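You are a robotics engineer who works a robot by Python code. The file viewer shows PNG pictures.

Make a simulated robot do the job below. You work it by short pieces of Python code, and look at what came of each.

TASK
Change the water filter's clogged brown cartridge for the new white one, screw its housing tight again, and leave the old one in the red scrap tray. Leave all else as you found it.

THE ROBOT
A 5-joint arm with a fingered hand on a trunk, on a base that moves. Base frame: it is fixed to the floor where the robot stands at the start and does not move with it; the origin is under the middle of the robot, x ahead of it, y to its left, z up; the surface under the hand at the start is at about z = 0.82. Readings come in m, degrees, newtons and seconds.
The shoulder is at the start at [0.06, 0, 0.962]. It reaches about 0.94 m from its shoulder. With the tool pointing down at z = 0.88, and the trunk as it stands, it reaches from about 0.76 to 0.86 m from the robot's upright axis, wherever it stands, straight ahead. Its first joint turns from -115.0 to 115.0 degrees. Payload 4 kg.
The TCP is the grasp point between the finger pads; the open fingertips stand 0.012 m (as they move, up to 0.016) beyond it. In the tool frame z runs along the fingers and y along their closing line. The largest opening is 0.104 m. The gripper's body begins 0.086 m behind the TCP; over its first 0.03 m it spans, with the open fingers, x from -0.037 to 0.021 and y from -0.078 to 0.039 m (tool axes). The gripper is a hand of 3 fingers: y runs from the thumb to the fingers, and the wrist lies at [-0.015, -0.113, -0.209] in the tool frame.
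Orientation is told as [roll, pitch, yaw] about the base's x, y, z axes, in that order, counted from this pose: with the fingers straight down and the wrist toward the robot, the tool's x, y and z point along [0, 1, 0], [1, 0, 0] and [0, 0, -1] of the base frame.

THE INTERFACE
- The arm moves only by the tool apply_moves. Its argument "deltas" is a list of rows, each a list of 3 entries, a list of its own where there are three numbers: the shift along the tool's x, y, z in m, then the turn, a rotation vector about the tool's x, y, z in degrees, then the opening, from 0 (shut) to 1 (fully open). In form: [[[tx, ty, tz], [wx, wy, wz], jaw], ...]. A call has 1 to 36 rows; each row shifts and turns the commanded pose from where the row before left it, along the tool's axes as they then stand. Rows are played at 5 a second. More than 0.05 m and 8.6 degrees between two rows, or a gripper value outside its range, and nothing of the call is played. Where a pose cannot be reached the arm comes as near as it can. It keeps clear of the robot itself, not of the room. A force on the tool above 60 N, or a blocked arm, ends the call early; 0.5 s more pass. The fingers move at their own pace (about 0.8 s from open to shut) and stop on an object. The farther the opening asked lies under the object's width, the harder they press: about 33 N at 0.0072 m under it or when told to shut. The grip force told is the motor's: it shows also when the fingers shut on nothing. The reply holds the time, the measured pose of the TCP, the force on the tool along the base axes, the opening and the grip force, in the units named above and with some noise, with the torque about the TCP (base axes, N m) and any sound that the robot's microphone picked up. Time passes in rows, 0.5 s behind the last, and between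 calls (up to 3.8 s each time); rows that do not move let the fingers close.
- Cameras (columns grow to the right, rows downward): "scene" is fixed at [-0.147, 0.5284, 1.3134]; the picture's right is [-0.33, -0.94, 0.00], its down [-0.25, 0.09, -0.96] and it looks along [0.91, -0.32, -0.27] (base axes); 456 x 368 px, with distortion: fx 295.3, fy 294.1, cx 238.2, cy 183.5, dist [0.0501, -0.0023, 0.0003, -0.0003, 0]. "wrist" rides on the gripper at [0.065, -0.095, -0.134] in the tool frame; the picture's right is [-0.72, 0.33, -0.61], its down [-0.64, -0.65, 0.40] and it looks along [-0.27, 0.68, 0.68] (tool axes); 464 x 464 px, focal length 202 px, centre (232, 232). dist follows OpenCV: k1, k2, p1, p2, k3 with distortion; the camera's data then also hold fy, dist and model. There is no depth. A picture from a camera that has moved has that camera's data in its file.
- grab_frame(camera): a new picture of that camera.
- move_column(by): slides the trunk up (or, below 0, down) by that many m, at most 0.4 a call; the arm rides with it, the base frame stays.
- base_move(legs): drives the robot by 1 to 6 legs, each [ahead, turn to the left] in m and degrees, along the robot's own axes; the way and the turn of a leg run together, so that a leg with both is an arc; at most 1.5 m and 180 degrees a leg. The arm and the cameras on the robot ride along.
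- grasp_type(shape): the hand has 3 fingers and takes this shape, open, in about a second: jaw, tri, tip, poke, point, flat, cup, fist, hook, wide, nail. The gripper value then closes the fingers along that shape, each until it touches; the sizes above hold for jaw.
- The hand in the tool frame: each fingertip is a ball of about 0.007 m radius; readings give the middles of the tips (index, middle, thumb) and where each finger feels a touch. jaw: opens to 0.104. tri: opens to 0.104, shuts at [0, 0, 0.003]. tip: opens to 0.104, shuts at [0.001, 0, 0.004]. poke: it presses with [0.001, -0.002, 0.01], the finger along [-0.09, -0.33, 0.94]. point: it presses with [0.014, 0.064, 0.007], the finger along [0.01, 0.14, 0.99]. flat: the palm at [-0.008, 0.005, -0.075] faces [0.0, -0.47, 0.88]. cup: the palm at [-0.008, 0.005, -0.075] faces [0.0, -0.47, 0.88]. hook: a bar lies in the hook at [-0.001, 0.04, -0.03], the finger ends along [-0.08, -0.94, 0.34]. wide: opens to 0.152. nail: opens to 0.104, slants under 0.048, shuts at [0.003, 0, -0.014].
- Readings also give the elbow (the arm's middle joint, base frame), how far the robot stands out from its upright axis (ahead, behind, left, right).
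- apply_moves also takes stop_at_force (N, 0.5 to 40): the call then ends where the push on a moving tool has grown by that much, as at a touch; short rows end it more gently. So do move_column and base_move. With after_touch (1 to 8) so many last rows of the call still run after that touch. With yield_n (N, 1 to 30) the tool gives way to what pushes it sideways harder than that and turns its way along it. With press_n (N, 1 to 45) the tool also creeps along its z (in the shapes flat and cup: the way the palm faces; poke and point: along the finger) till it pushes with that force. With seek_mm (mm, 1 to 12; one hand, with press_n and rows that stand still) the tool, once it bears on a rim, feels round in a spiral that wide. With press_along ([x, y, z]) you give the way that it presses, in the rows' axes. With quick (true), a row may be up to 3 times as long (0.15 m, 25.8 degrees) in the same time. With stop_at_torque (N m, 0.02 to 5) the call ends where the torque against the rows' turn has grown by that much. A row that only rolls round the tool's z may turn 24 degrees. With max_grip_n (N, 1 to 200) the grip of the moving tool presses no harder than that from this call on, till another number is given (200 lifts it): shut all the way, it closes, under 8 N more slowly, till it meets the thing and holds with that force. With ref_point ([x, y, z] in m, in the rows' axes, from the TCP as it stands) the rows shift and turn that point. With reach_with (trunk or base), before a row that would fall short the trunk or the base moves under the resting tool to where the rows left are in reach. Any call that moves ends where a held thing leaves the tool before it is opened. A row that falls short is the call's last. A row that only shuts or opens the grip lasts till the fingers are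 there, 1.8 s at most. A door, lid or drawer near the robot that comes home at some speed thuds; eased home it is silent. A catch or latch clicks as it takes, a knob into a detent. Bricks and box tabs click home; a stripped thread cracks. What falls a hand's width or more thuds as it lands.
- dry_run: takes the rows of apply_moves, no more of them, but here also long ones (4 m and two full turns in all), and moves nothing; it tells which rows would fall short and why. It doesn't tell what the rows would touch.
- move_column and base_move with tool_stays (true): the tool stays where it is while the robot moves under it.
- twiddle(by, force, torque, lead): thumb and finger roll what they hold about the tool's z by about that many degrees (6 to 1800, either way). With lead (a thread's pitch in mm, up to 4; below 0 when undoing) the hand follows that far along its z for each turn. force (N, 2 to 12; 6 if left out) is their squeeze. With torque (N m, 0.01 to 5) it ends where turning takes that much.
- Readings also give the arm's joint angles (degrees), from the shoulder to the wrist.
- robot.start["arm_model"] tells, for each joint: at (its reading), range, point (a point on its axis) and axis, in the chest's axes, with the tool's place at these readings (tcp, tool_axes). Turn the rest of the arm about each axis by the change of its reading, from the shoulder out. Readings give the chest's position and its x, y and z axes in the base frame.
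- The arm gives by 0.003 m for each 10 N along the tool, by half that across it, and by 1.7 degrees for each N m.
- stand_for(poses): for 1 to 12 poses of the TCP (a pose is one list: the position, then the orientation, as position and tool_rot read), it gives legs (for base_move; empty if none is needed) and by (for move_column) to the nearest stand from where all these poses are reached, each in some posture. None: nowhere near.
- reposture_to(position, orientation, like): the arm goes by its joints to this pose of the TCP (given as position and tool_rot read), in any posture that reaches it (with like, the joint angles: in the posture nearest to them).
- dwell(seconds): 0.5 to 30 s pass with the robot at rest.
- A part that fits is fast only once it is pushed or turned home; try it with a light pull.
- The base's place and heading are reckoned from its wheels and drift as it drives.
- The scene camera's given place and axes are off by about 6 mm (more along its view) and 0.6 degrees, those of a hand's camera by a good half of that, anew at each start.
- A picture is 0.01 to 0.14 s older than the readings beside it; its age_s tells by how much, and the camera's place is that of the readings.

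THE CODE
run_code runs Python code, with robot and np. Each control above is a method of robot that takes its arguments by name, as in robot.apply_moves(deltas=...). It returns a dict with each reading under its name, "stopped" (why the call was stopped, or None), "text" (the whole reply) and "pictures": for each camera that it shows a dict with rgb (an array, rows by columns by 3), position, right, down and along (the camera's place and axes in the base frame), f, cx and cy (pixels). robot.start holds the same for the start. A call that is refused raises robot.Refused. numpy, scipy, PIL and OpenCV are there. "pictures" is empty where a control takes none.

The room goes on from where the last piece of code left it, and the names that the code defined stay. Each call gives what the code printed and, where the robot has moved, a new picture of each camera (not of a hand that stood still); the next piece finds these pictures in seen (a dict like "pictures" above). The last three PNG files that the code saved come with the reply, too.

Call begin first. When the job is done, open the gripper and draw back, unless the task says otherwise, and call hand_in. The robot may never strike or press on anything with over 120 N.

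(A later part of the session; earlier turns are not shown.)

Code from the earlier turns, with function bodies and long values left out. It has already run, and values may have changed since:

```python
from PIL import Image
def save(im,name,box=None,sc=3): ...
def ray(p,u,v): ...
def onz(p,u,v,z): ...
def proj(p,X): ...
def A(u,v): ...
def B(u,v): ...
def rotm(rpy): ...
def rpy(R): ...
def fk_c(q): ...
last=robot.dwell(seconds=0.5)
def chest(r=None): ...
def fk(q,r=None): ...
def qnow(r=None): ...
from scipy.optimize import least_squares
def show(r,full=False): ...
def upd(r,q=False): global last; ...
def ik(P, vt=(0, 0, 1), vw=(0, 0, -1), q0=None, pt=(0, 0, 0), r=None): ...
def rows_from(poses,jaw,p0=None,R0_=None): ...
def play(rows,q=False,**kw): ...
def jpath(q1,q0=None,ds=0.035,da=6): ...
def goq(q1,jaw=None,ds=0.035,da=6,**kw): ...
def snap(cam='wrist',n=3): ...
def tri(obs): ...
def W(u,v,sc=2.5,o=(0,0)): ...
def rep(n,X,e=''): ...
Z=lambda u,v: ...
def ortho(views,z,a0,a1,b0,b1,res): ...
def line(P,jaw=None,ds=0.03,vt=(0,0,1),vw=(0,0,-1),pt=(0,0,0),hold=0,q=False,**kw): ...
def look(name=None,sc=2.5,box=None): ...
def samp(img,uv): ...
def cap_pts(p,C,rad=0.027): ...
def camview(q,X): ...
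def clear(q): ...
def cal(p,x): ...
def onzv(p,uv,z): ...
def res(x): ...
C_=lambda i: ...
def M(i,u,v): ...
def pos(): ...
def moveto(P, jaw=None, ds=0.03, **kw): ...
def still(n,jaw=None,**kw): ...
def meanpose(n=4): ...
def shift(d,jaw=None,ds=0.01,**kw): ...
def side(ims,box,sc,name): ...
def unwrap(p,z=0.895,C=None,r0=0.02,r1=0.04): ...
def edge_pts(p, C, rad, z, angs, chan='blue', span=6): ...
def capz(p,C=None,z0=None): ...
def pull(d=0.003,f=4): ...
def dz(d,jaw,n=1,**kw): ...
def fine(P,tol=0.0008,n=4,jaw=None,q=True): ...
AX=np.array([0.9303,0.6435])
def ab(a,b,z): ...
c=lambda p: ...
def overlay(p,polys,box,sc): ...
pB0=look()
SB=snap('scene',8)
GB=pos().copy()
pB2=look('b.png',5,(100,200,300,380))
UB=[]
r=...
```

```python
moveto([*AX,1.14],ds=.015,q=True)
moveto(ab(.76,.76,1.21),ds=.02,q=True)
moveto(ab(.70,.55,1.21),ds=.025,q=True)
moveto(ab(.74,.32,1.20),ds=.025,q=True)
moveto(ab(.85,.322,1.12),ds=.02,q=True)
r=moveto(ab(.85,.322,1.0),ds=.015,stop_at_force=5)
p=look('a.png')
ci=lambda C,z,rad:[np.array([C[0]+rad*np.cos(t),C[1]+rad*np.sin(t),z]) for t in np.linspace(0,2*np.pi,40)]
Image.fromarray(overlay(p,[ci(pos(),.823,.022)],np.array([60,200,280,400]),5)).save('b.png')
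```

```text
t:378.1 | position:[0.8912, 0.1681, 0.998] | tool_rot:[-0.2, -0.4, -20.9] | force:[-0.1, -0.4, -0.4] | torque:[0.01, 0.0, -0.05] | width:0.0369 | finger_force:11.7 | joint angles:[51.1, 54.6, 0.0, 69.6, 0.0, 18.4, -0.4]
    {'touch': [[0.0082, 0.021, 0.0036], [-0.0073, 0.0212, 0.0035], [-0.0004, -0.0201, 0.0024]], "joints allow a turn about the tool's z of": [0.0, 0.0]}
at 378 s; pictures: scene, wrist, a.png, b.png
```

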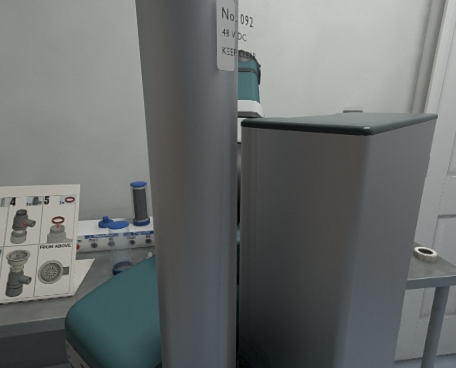

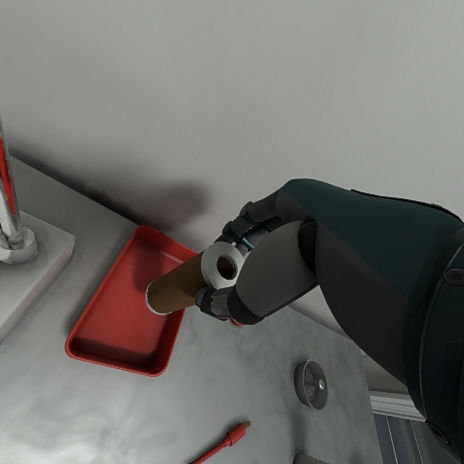

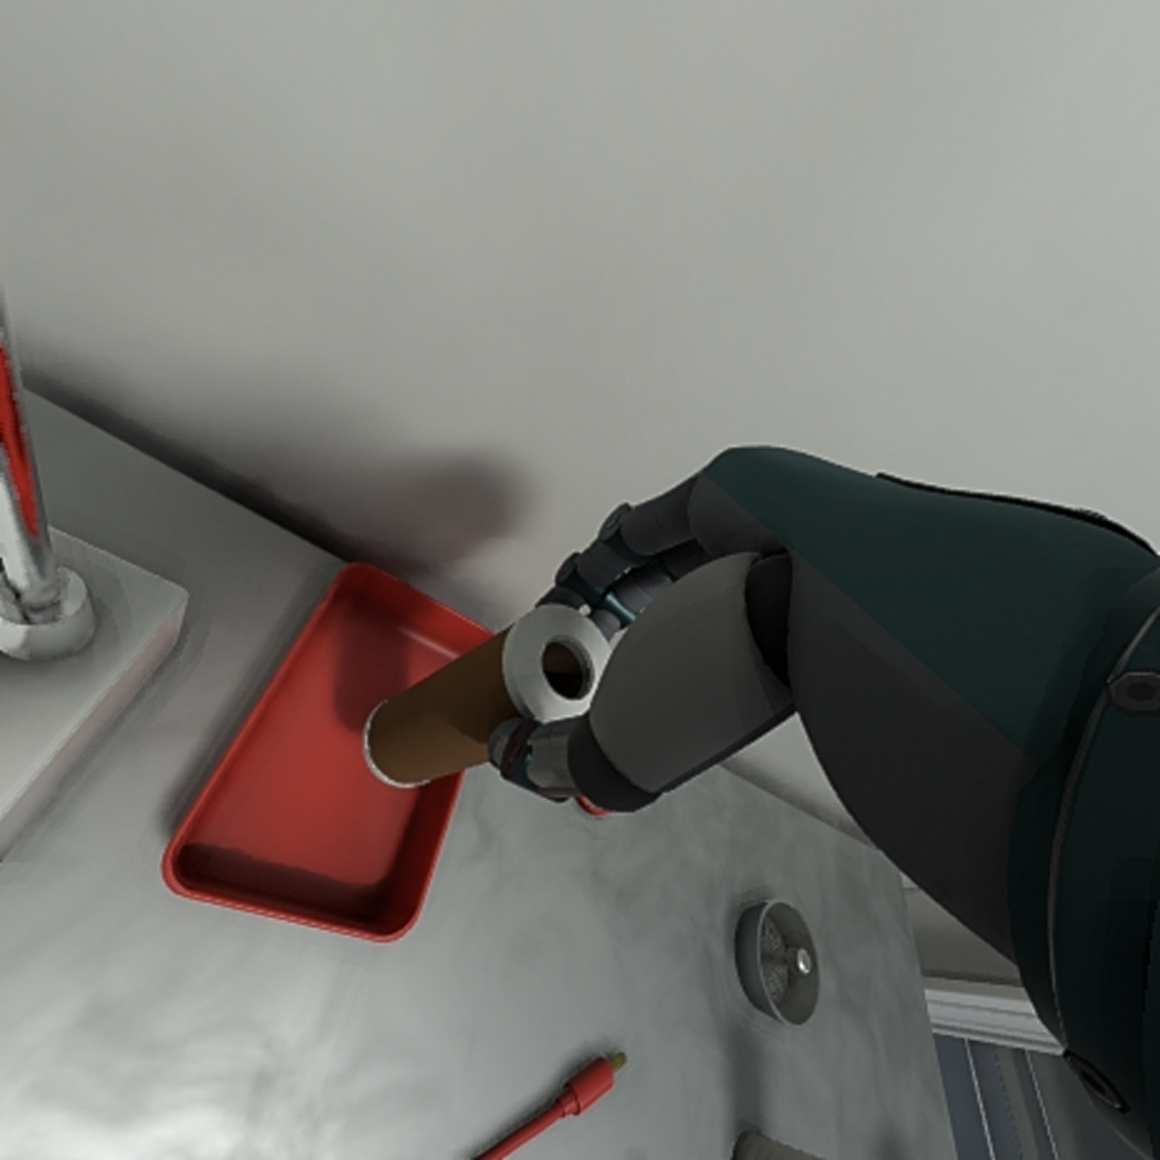

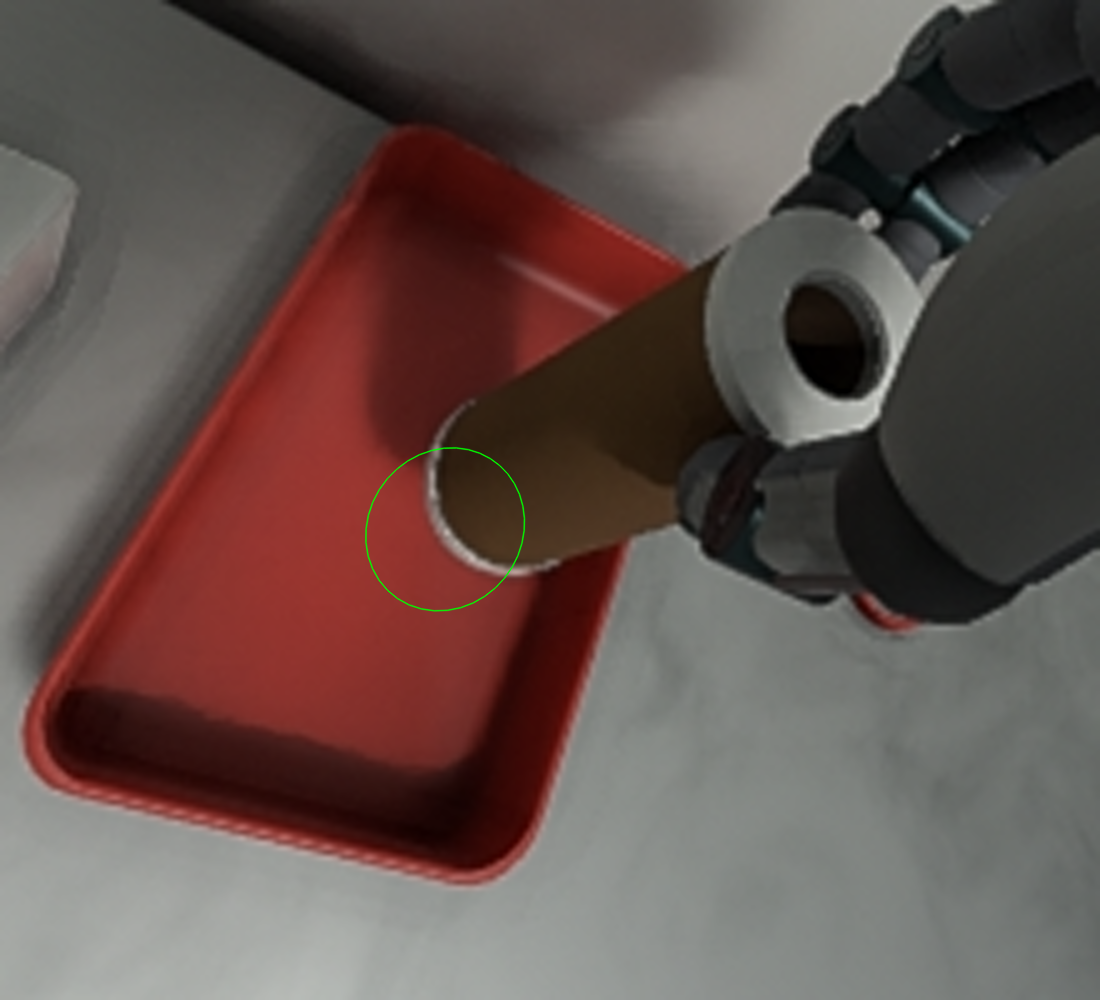

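```python
r=moveto(ab(.85,.327,.965),ds=.006,stop_at_force=3)
r=dz(-0.03,0,n=20,stop_at_force=2.5)
r=still(3,0)
p=look('a.png',5,(60,200,280,400))
```

```text
t:379.9 | position:[0.8945, 0.178, 0.9672] | tool_rot:[0.2, 0.2, -20.6] | force:[0.7, 0.2, -0.4] | torque:[0.0, 0.01, 0.01] | width:0.0369 | finger_force:12.0 | joint angles:[50.4, 58.0, 0.0, 68.5, 0.0, 16.7, 0.2]
    {'touch': [[0.0078, 0.0213, 0.0039], [-0.008, 0.0208, 0.0039], [-0.0004, -0.019, 0.0032]], "joints allow a turn about the tool's z of": [0.0, 0.0]}
stopped:stopped in row 18: the force on the tool changed by as much as was asked; the commanded pose now lies on the row's line, as far along as the tool got | t:384.1 | position:[0.8951, 0.1787, 0.9433] | tool_rot:[0.3, 0.2, -20.6] | force:[0.1, -0.2, 0.5] | torque:[-0.04, 0.04, 0.01] | width:0.037 | finger_force:12.1 | joint angles:[50.4, 60.7, 0.0, 67.7, 0.0, 14.8, 0.3]
    {'touch': [[0.0085, 0.0212, 0.0029], [-0.0069, 0.0207, 0.0033], [-0.0001, -0.0201, 0.0027]], "joints allow a turn about the tool's z of": [0.0, 0.0], 'stopped in row 18': "the force on the tool changed by as much as was asked; the commanded pose now lies on the row's line, as far along as the tool got"}
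t:384.7 | position:[0.895, 0.1787, 0.9433] | tool_rot:[0.3, 0.2, -20.6] | force:[-1.1, 0.2, 0.5] | mean force:[-0.5, 0.28, 0.77] | torque:[0.0, 0.01, 0.0] | width:0.037 | finger_force:11.5 | joint angles:[50.4, 60.7, 0.0, 67.7, 0.0, 14.8, 0.3]
    {'touch': [[0.0075, 0.021, 0.0028], [-0.0071, 0.0216, 0.0043], [-0.0006, -0.0204, 0.0031]], "joints allow a turn about the tool's z of": [0.0, 0.0]}
at 385 s; pictures: scene, wrist, a.png
```

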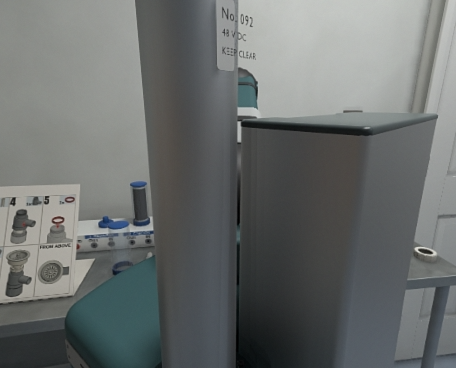

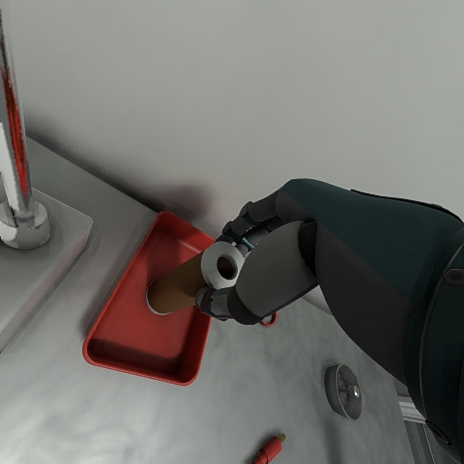

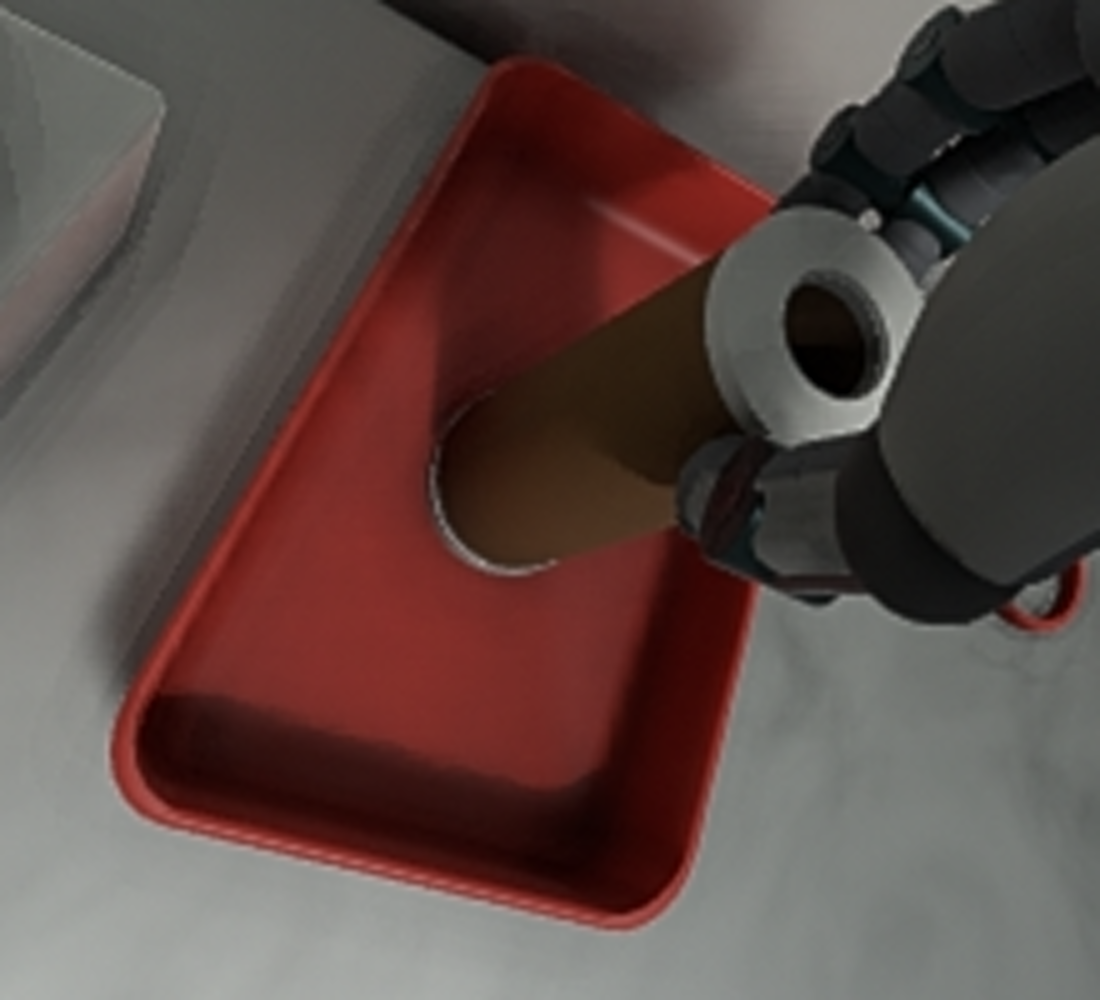

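```python
PT=pos().copy()
JAW=0.7
play([[[0,0,0],[0,0,0],j] for j in (0.32,0.38,0.44,0.52,0.6,0.7,0.7)],q=True)
dz(0.07,JAW,n=7,q=True); look('a.png',5,(60,200,280,400))
moveto(ab(.82,.28,1.08),q=True)
WT=np.array([0.684,-0.138,0.948])
moveto(WT+[0,0,0.09],q=True); moveto(WT+[0,0,0.03],ds=.012,q=True); fine(WT+[0,0,0.03],q=False)
p=look('b.png',5,(60,200,280,400))
def fitcircle(p,C,rad,angs,chan='lum',span=4,z=None):
    z=C[2] if z is None else z
    pts=edge_pts(p,C,rad,z,angs,chan,span); X=onzv(c(p),pts,z)
    s2=least_squares(lambda y:np.hypot(X[:,0]-y[0],X[:,1]-y[1])-y[2],[C[0],C[1],rad],loss='soft_l1',f_scale=.0003); return s2.x,np.std(s2.fun)
print(fitcircle(p,WT,.0218,np.arange(0,360,8)), pos())
print(fitcircle(pB0,np.array([*AX,1.027]),.0218,np.arange(0,360,8)), pB0['pose'][0])
```

```text
t:397.4 | position:[0.684, -0.138, 0.9773] | tool_rot:[0.0, 0.2, -50.6] | force:[0.5, 0.3, -0.2] | torque:[0.0, 0.0, 0.02] | width:0.0711 | finger_force:0.1 | joint angles:[80.6, 57.5, 0.0, 67.3, 0.0, 18.5, 0.0]
    {"joints allow a turn about the tool's z of": [0.0, 0.0]}
(array([ 0.684 , -0.1361,  0.0218]), np.float64(0.0004187141954401527)) [ 0.684  -0.138   0.9773]
(array([0.9286, 0.6442, 0.0226]), np.float64(0.0005043034077531987)) [0.9304 0.6433 1.0597]
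at 397 s; pictures: scene, wrist, a.png, b.png
```

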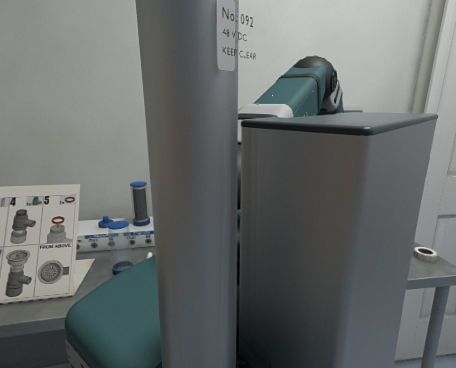

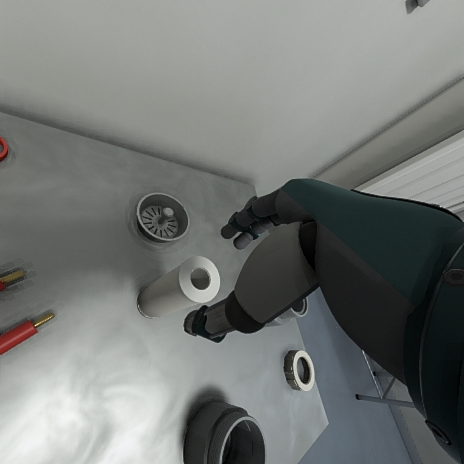

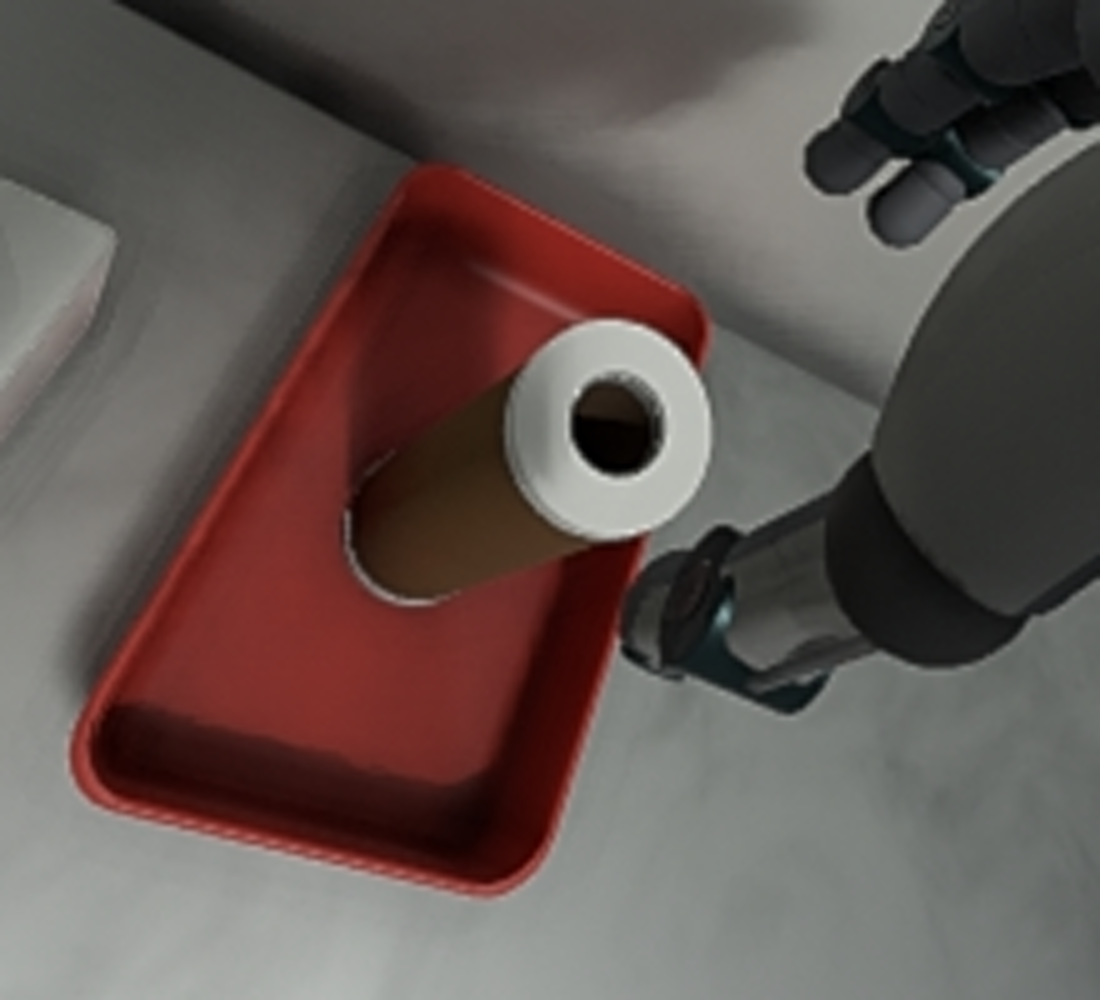

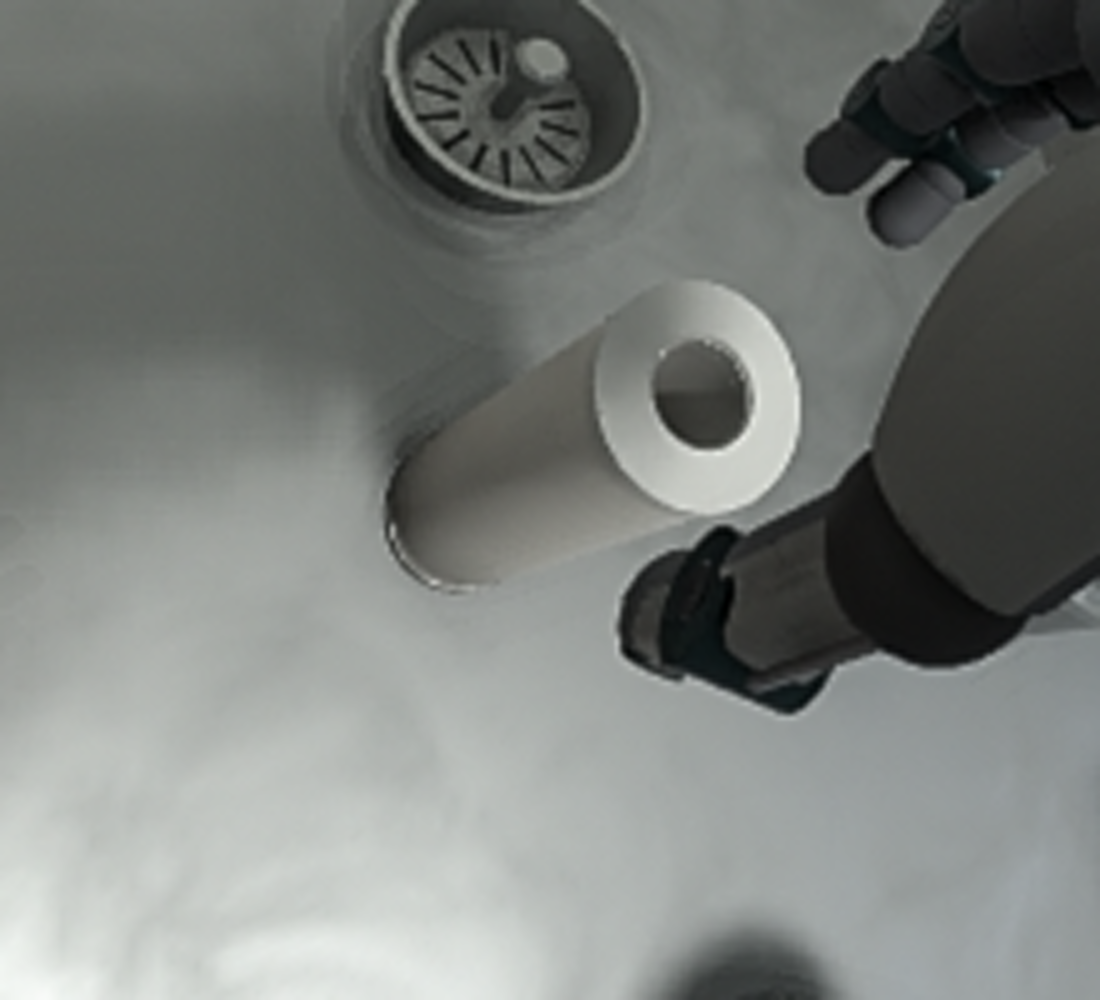

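```python
r=dz(-0.037,JAW,n=6,stop_at_force=3)
r=still(3,0.52,q=True)
p=look()
def toolxy(p,uv,zt):
    P,R=p['pose']; o,d=ray(c(p),*uv); o=R.T@(o-P); d=R.T@d; return o+d*(zt-o[2])/d[2]
def hole(p,C):
    x,e=fitcircle(p,C,.0103,np.arange(0,360,10),span=3); P,R=p['pose']; return R.T@(np.array([x[0],x[1],C[2]])-P),x,e
print(hole(pB2,np.array([*AX,GB[2]+.007]))); print(hole(p,np.array([*WT[:2],.948])))
side([pB2,p],(130,220,270,340),6,'a.png')
```

```text
t:399.4 | position:[0.6853, -0.1392, 0.9397] | tool_rot:[0.0, 0.4, -50.6] | force:[0.5, 0.7, -0.2] | torque:[0.0, 0.01, 0.01] | width:0.0711 | finger_force:0.2 | joint angles:[80.6, 61.7, 0.0, 66.0, 0.0, 15.6, 0.1]
    {"joints allow a turn about the tool's z of": [0.0, 0.0]}
(array([-0.0005,  0.0006, -0.007 ]), array([0.9301, 0.6432, 0.0102]), np.float64(0.0007200442999061241))
(array([ 0.0008, -0.0038, -0.0082]), array([ 0.6833, -0.136 ,  0.01  ]), np.float64(0.0015365187716360432))
at 401 s; pictures: scene, wrist, a.png
```

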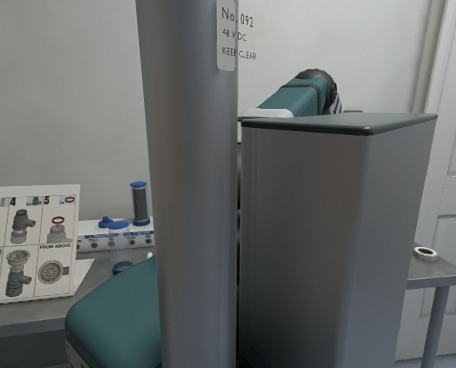

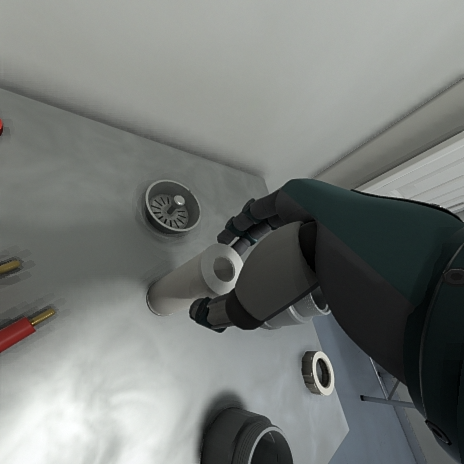

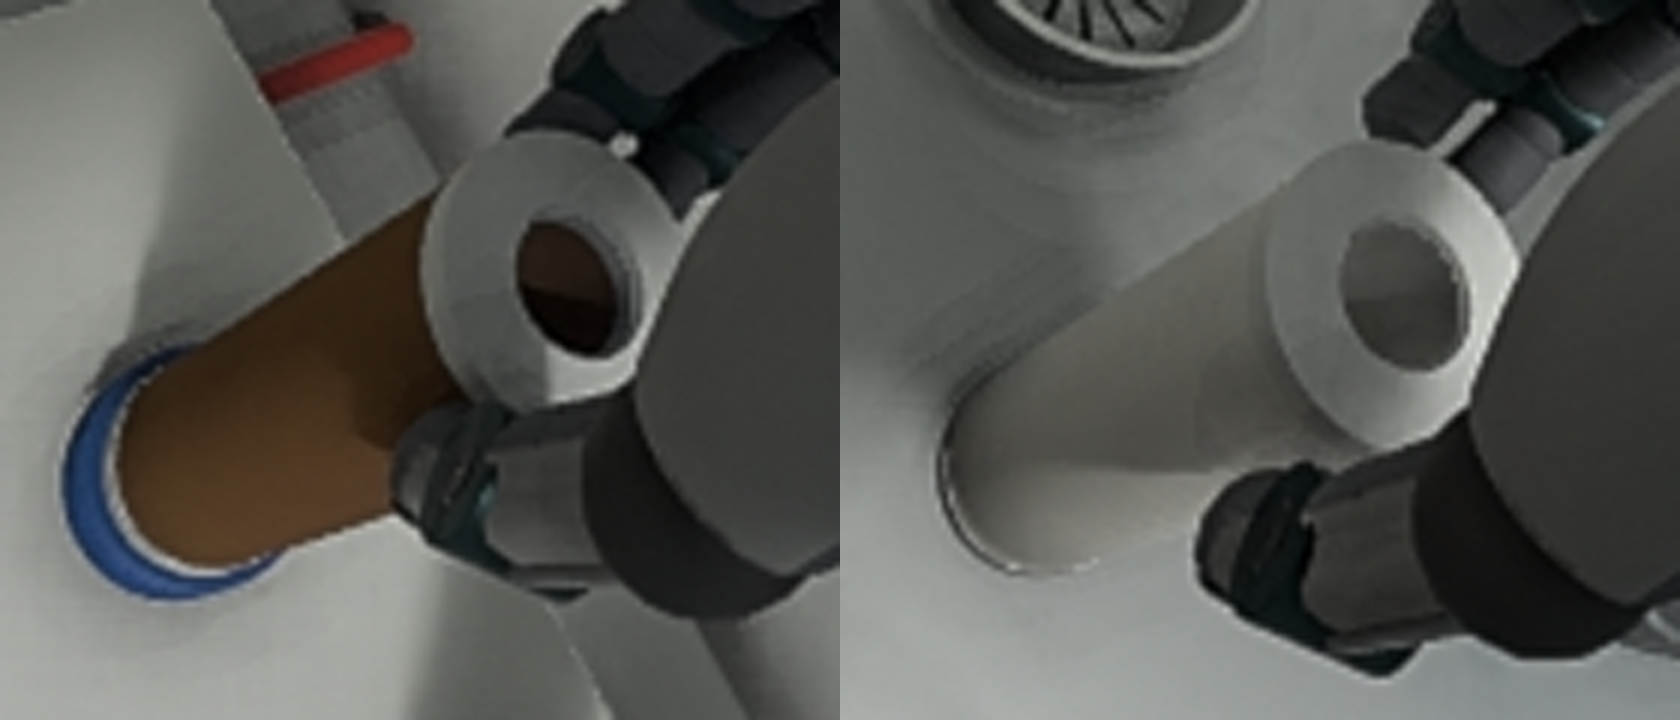

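```python
r=play([[[0.0003,-0.0025,-0.0005],[0,0,0],0.52]])
for j in (0.46,0.41,0.37,0.34):
    r=still(3,j,q=True); print(j,r['fingertips'],r.get('touch'),r['finger_force'],r['mean force'],r['torque'])
r=still(5,0,max_grip_n=12); print(r['fingertips'])
GW=pos().copy(); pW2=look()
side([pB2,pW2],(130,220,270,340),6,'a.png')
```

```text
t:401.4 | position:[0.6828, -0.1359, 0.9417] | tool_rot:[0.0, 0.3, -50.6] | force:[-0.1, 0.0, -1.0] | torque:[-0.01, 0.0, -0.04] | width:0.0539 | finger_force:0.1 | joint angles:[80.6, 61.0, 0.0, 67.3, 0.0, 15.0, 0.1]
    {"joints allow a turn about the tool's z of": [0.0, 0.0]}
0.46 [[0.009, 0.031, 0.0036], [-0.0087, 0.0305, 0.0033], [0.0001, -0.0316, 0.0024]] None 0.0 [-0.2, 0.06, -0.06] [0.02, 0.01, 0.0]
0.41 [[0.0089, 0.0283, 0.0026], [-0.009, 0.0277, 0.0034], [-0.0009, -0.0304, 0.0033]] None 0.0 [-0.01, -0.04, -0.14] [-0.03, 0.0, 0.01]
0.37 [[0.0092, 0.0265, 0.004], [-0.0089, 0.0263, 0.0043], [-0.0009, -0.0279, 0.003]] [[0.0078, 0.0201, 0.0039], None, [0.001, -0.021, 0.0023]] 0.0 [0.15, -0.21, 0.33] [-0.01, 0.0, -0.03]
0.34 [[0.0085, 0.0251, 0.0038], [-0.0092, 0.0247, 0.0039], [-0.0005, -0.0272, 0.0031]] [[0.0077, 0.0193, 0.0041], [-0.0074, 0.0195, 0.0047], [0.0011, -0.0214, 0.0018]] 7.4 [0.11, 0.08, 0.0] [-0.01, 0.0, 0.0]
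t:407.2 | position:[0.6832, -0.1362, 0.9412] | tool_rot:[0.0, 0.4, -50.5] | force:[0.3, 0.4, -0.7] | mean force:[-0.02, 0.17, 0.07] | torque:[0.0, 0.0, -0.02] | width:0.0354 | finger_force:11.9 | joint angles:[80.6, 61.1, 0.0, 67.2, 0.0, 15.1, 0.1]
    {'touch': [[0.0087, 0.0201, 0.0035], [-0.0071, 0.0201, 0.0038], [0.0016, -0.0218, 0.0017]], "joints allow a turn about the tool's z of": [0.0, 0.0]}
[[0.0085, 0.0251, 0.0038], [-0.0084, 0.0248, 0.0039], [0.0001, -0.0264, 0.0032]]
at 407 s; pictures: scene, wrist, a.png
```

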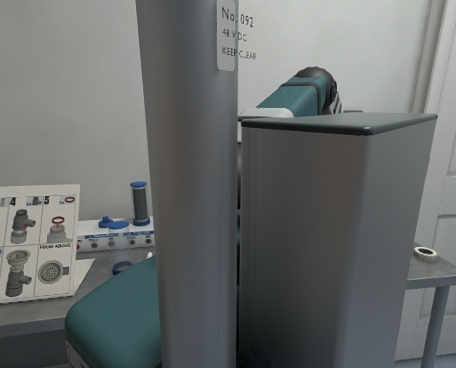

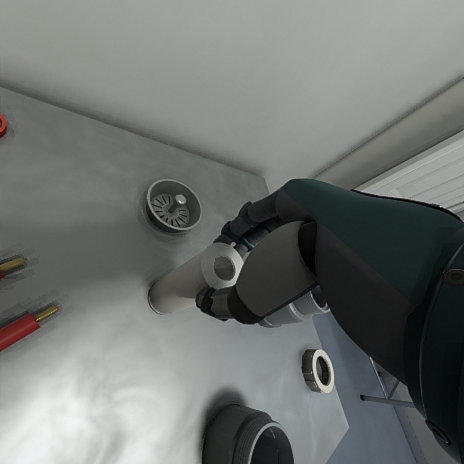

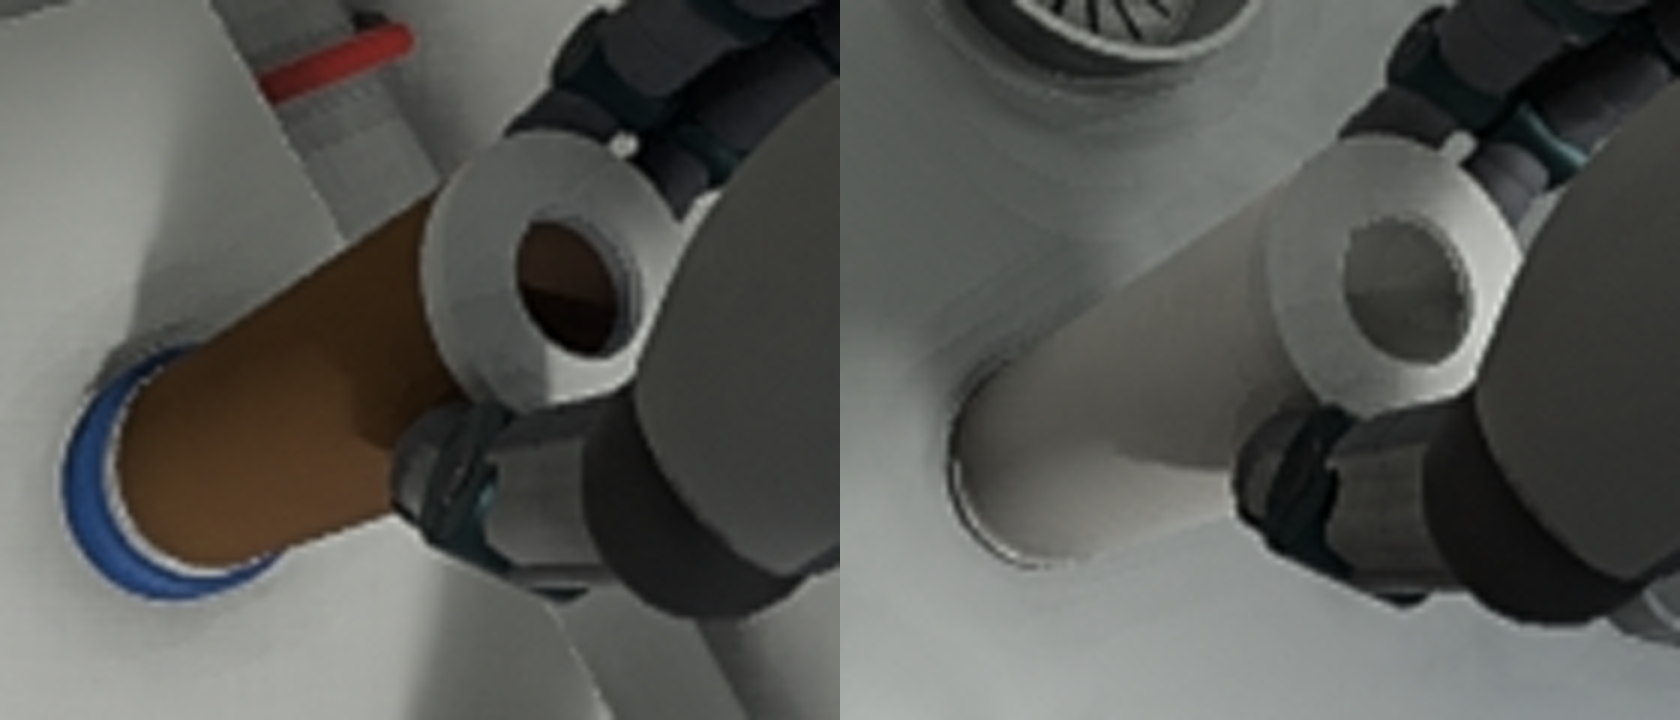

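```python
JAW=0.0
dz(0.04,0,n=8)
moveto(WT+[0,0,0.17],ds=.015,q=True)
moveto(ab(.69,.2,1.21),ds=.025,q=True)
moveto(ab(.70,.55,1.21),ds=.025,q=True)
moveto(ab(.76,.76,1.21),ds=.025,q=True)
moveto([*AX,1.15],ds=.015,q=True)
moveto([*AX,1.079],ds=.012,q=True); fine([*AX,1.079],q=False)
p=look(); ps=snap('scene',6)
side([UB[2][0],p],(110,230,260,350),6,'a.png'); side([UB[2][1],ps],(80,160,130,240),12,'b.png')
```

```text
t:409.2 | position:[0.6819, -0.1365, 0.9803] | tool_rot:[0.0, 0.4, -50.5] | force:[0.4, 0.6, -1.6] | torque:[0.01, 0.0, 0.01] | width:0.0357 | finger_force:11.4 | joint angles:[80.6, 57.1, 0.0, 67.7, 0.0, 18.5, 0.1]
    {'touch': [[0.0094, 0.0195, 0.0044], [-0.0067, 0.0199, 0.0034], [0.0008, -0.0203, 0.0024]], "joints allow a turn about the tool's z of": [0.0, 0.0]}
t:425.5 | position:[0.9298, 0.6434, 1.0784] | tool_rot:[-0.2, 0.1, 16.5] | force:[0.1, 0.3, -0.1] | torque:[0.01, 0.02, 0.0] | width:0.0354 | finger_force:12.1 | joint angles:[13.7, 54.4, 0.0, 56.0, 0.0, 32.7, -0.3]
    {'touch': [[0.0081, 0.0204, 0.0044], [-0.0071, 0.0207, 0.0046], [0.0, -0.02, 0.0028]], "joints allow a turn about the tool's z of": [0.0, 0.0]}
at 426 s; pictures: scene, wrist, a.png, b.png
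```

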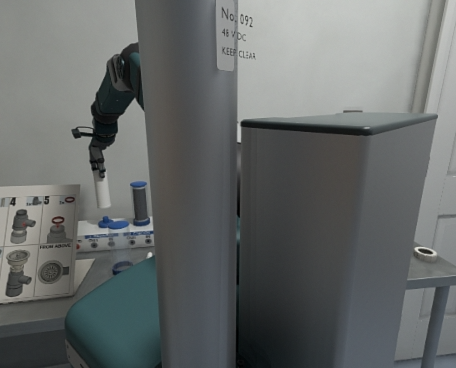

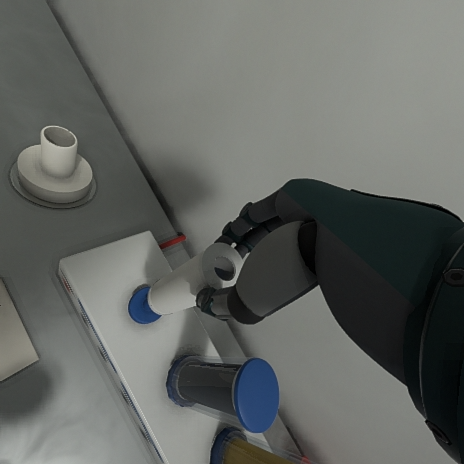

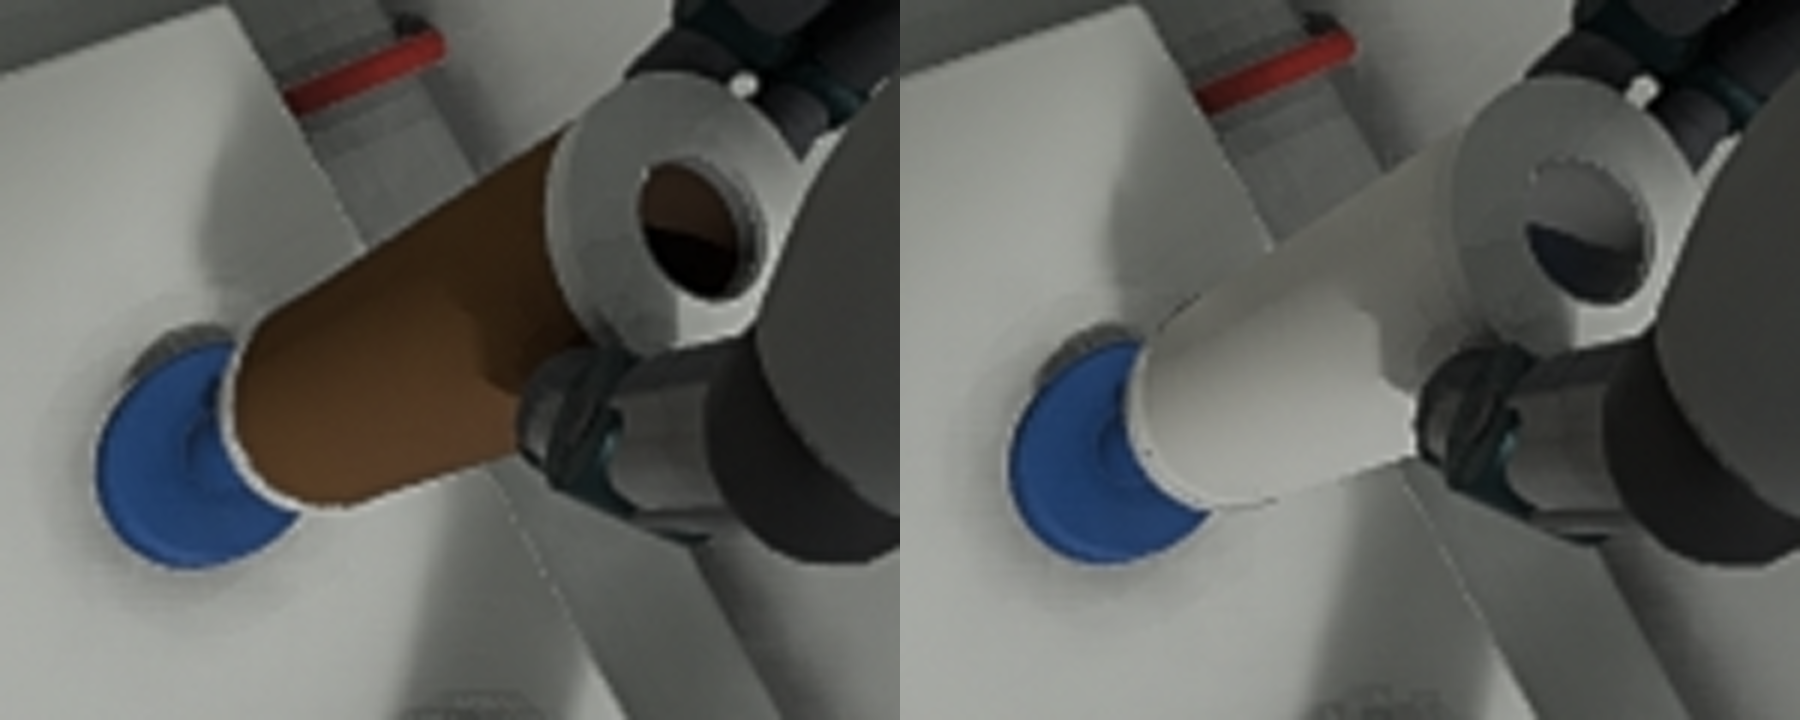

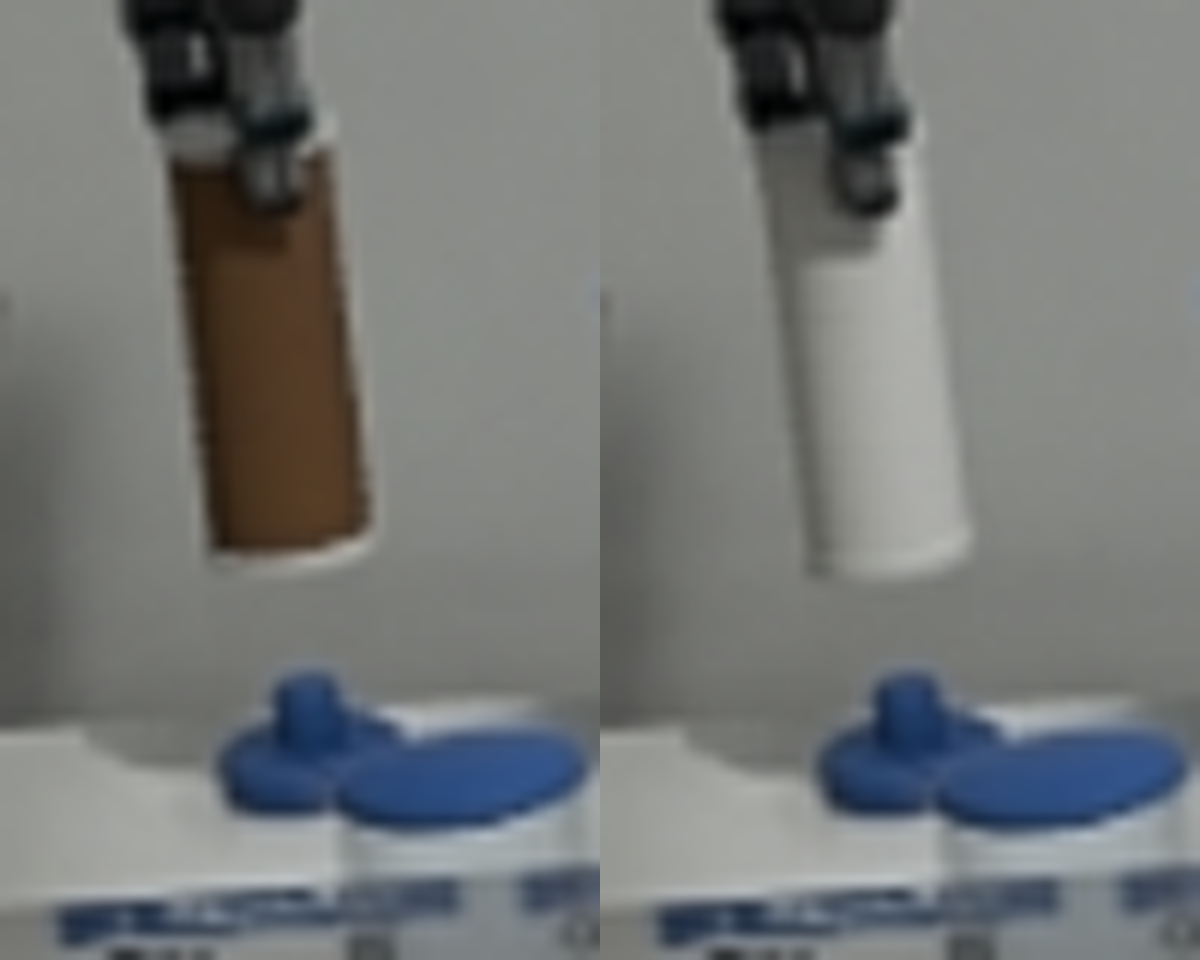

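```python
r=dz(-0.029,0,n=8,stop_at_force=3)
p=look(); ps=snap('scene',6)
side([UB[1][0],p],(110,230,260,350),6,'a.png')
r=dz(-0.036,0,n=24,stop_at_force=3)
r=still(3,0)
p=look(); ps2=snap('scene',6)
side([pB2,p],(110,230,260,350),6,'c.png'); side([UB[1][1],ps,ps2],(80,160,130,240),12,'b.png')
```

```text
t:427.6 | position:[0.9297, 0.642, 1.0485] | tool_rot:[-0.2, 0.1, 16.5] | force:[0.3, 0.1, -0.1] | torque:[0.01, -0.02, 0.01] | width:0.0354 | finger_force:12.0 | joint angles:[13.8, 56.7, 0.0, 56.8, 0.0, 29.7, -0.3]
    {'touch': [[0.008, 0.0201, 0.0046], [-0.007, 0.0207, 0.0043], [-0.0001, -0.0199, 0.0025]], "joints allow a turn about the tool's z of": [0.0, 0.0]}
stopped:stopped in row 22: the force on the tool changed by as much as was asked; the commanded pose now lies on the row's line, as far along as the tool got | t:432.5 | position:[0.9296, 0.6433, 1.0209] | tool_rot:[-0.2, 0.1, 16.5] | force:[0.3, 0.0, 0.6] | torque:[0.03, 0.0, 0.03] | width:0.0354 | finger_force:12.0 | joint angles:[13.8, 58.8, 0.0, 57.4, 0.0, 27.0, -0.3]
    {'touch': [[0.0072, 0.0206, 0.0042], [-0.0062, 0.0205, 0.004], [-0.0001, -0.0197, 0.0038]], "joints allow a turn about the tool's z of": [0.0, 0.0], 'stopped in row 22': "the force on the tool changed by as much as was asked; the commanded pose now lies on the row's line, as far along as the tool got"}
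t:433.2 | position:[0.9296, 0.6433, 1.021] | tool_rot:[-0.2, 0.2, 16.5] | force:[0.2, -0.9, 0.5] | mean force:[-0.09, -0.34, 0.78] | torque:[0.0, -0.01, 0.0] | width:0.0354 | finger_force:11.9 | joint angles:[13.8, 58.8, 0.0, 57.4, 0.0, 27.0, -0.3]
    {'touch': [[0.0078, 0.0201, 0.0043], [-0.0068, 0.0197, 0.0044], [-0.0004, -0.0199, 0.003]], "joints allow a turn about the tool's z of": [0.0, 0.0]}
at 433 s; pictures: scene, wrist, a.png, c.png, b.png
```

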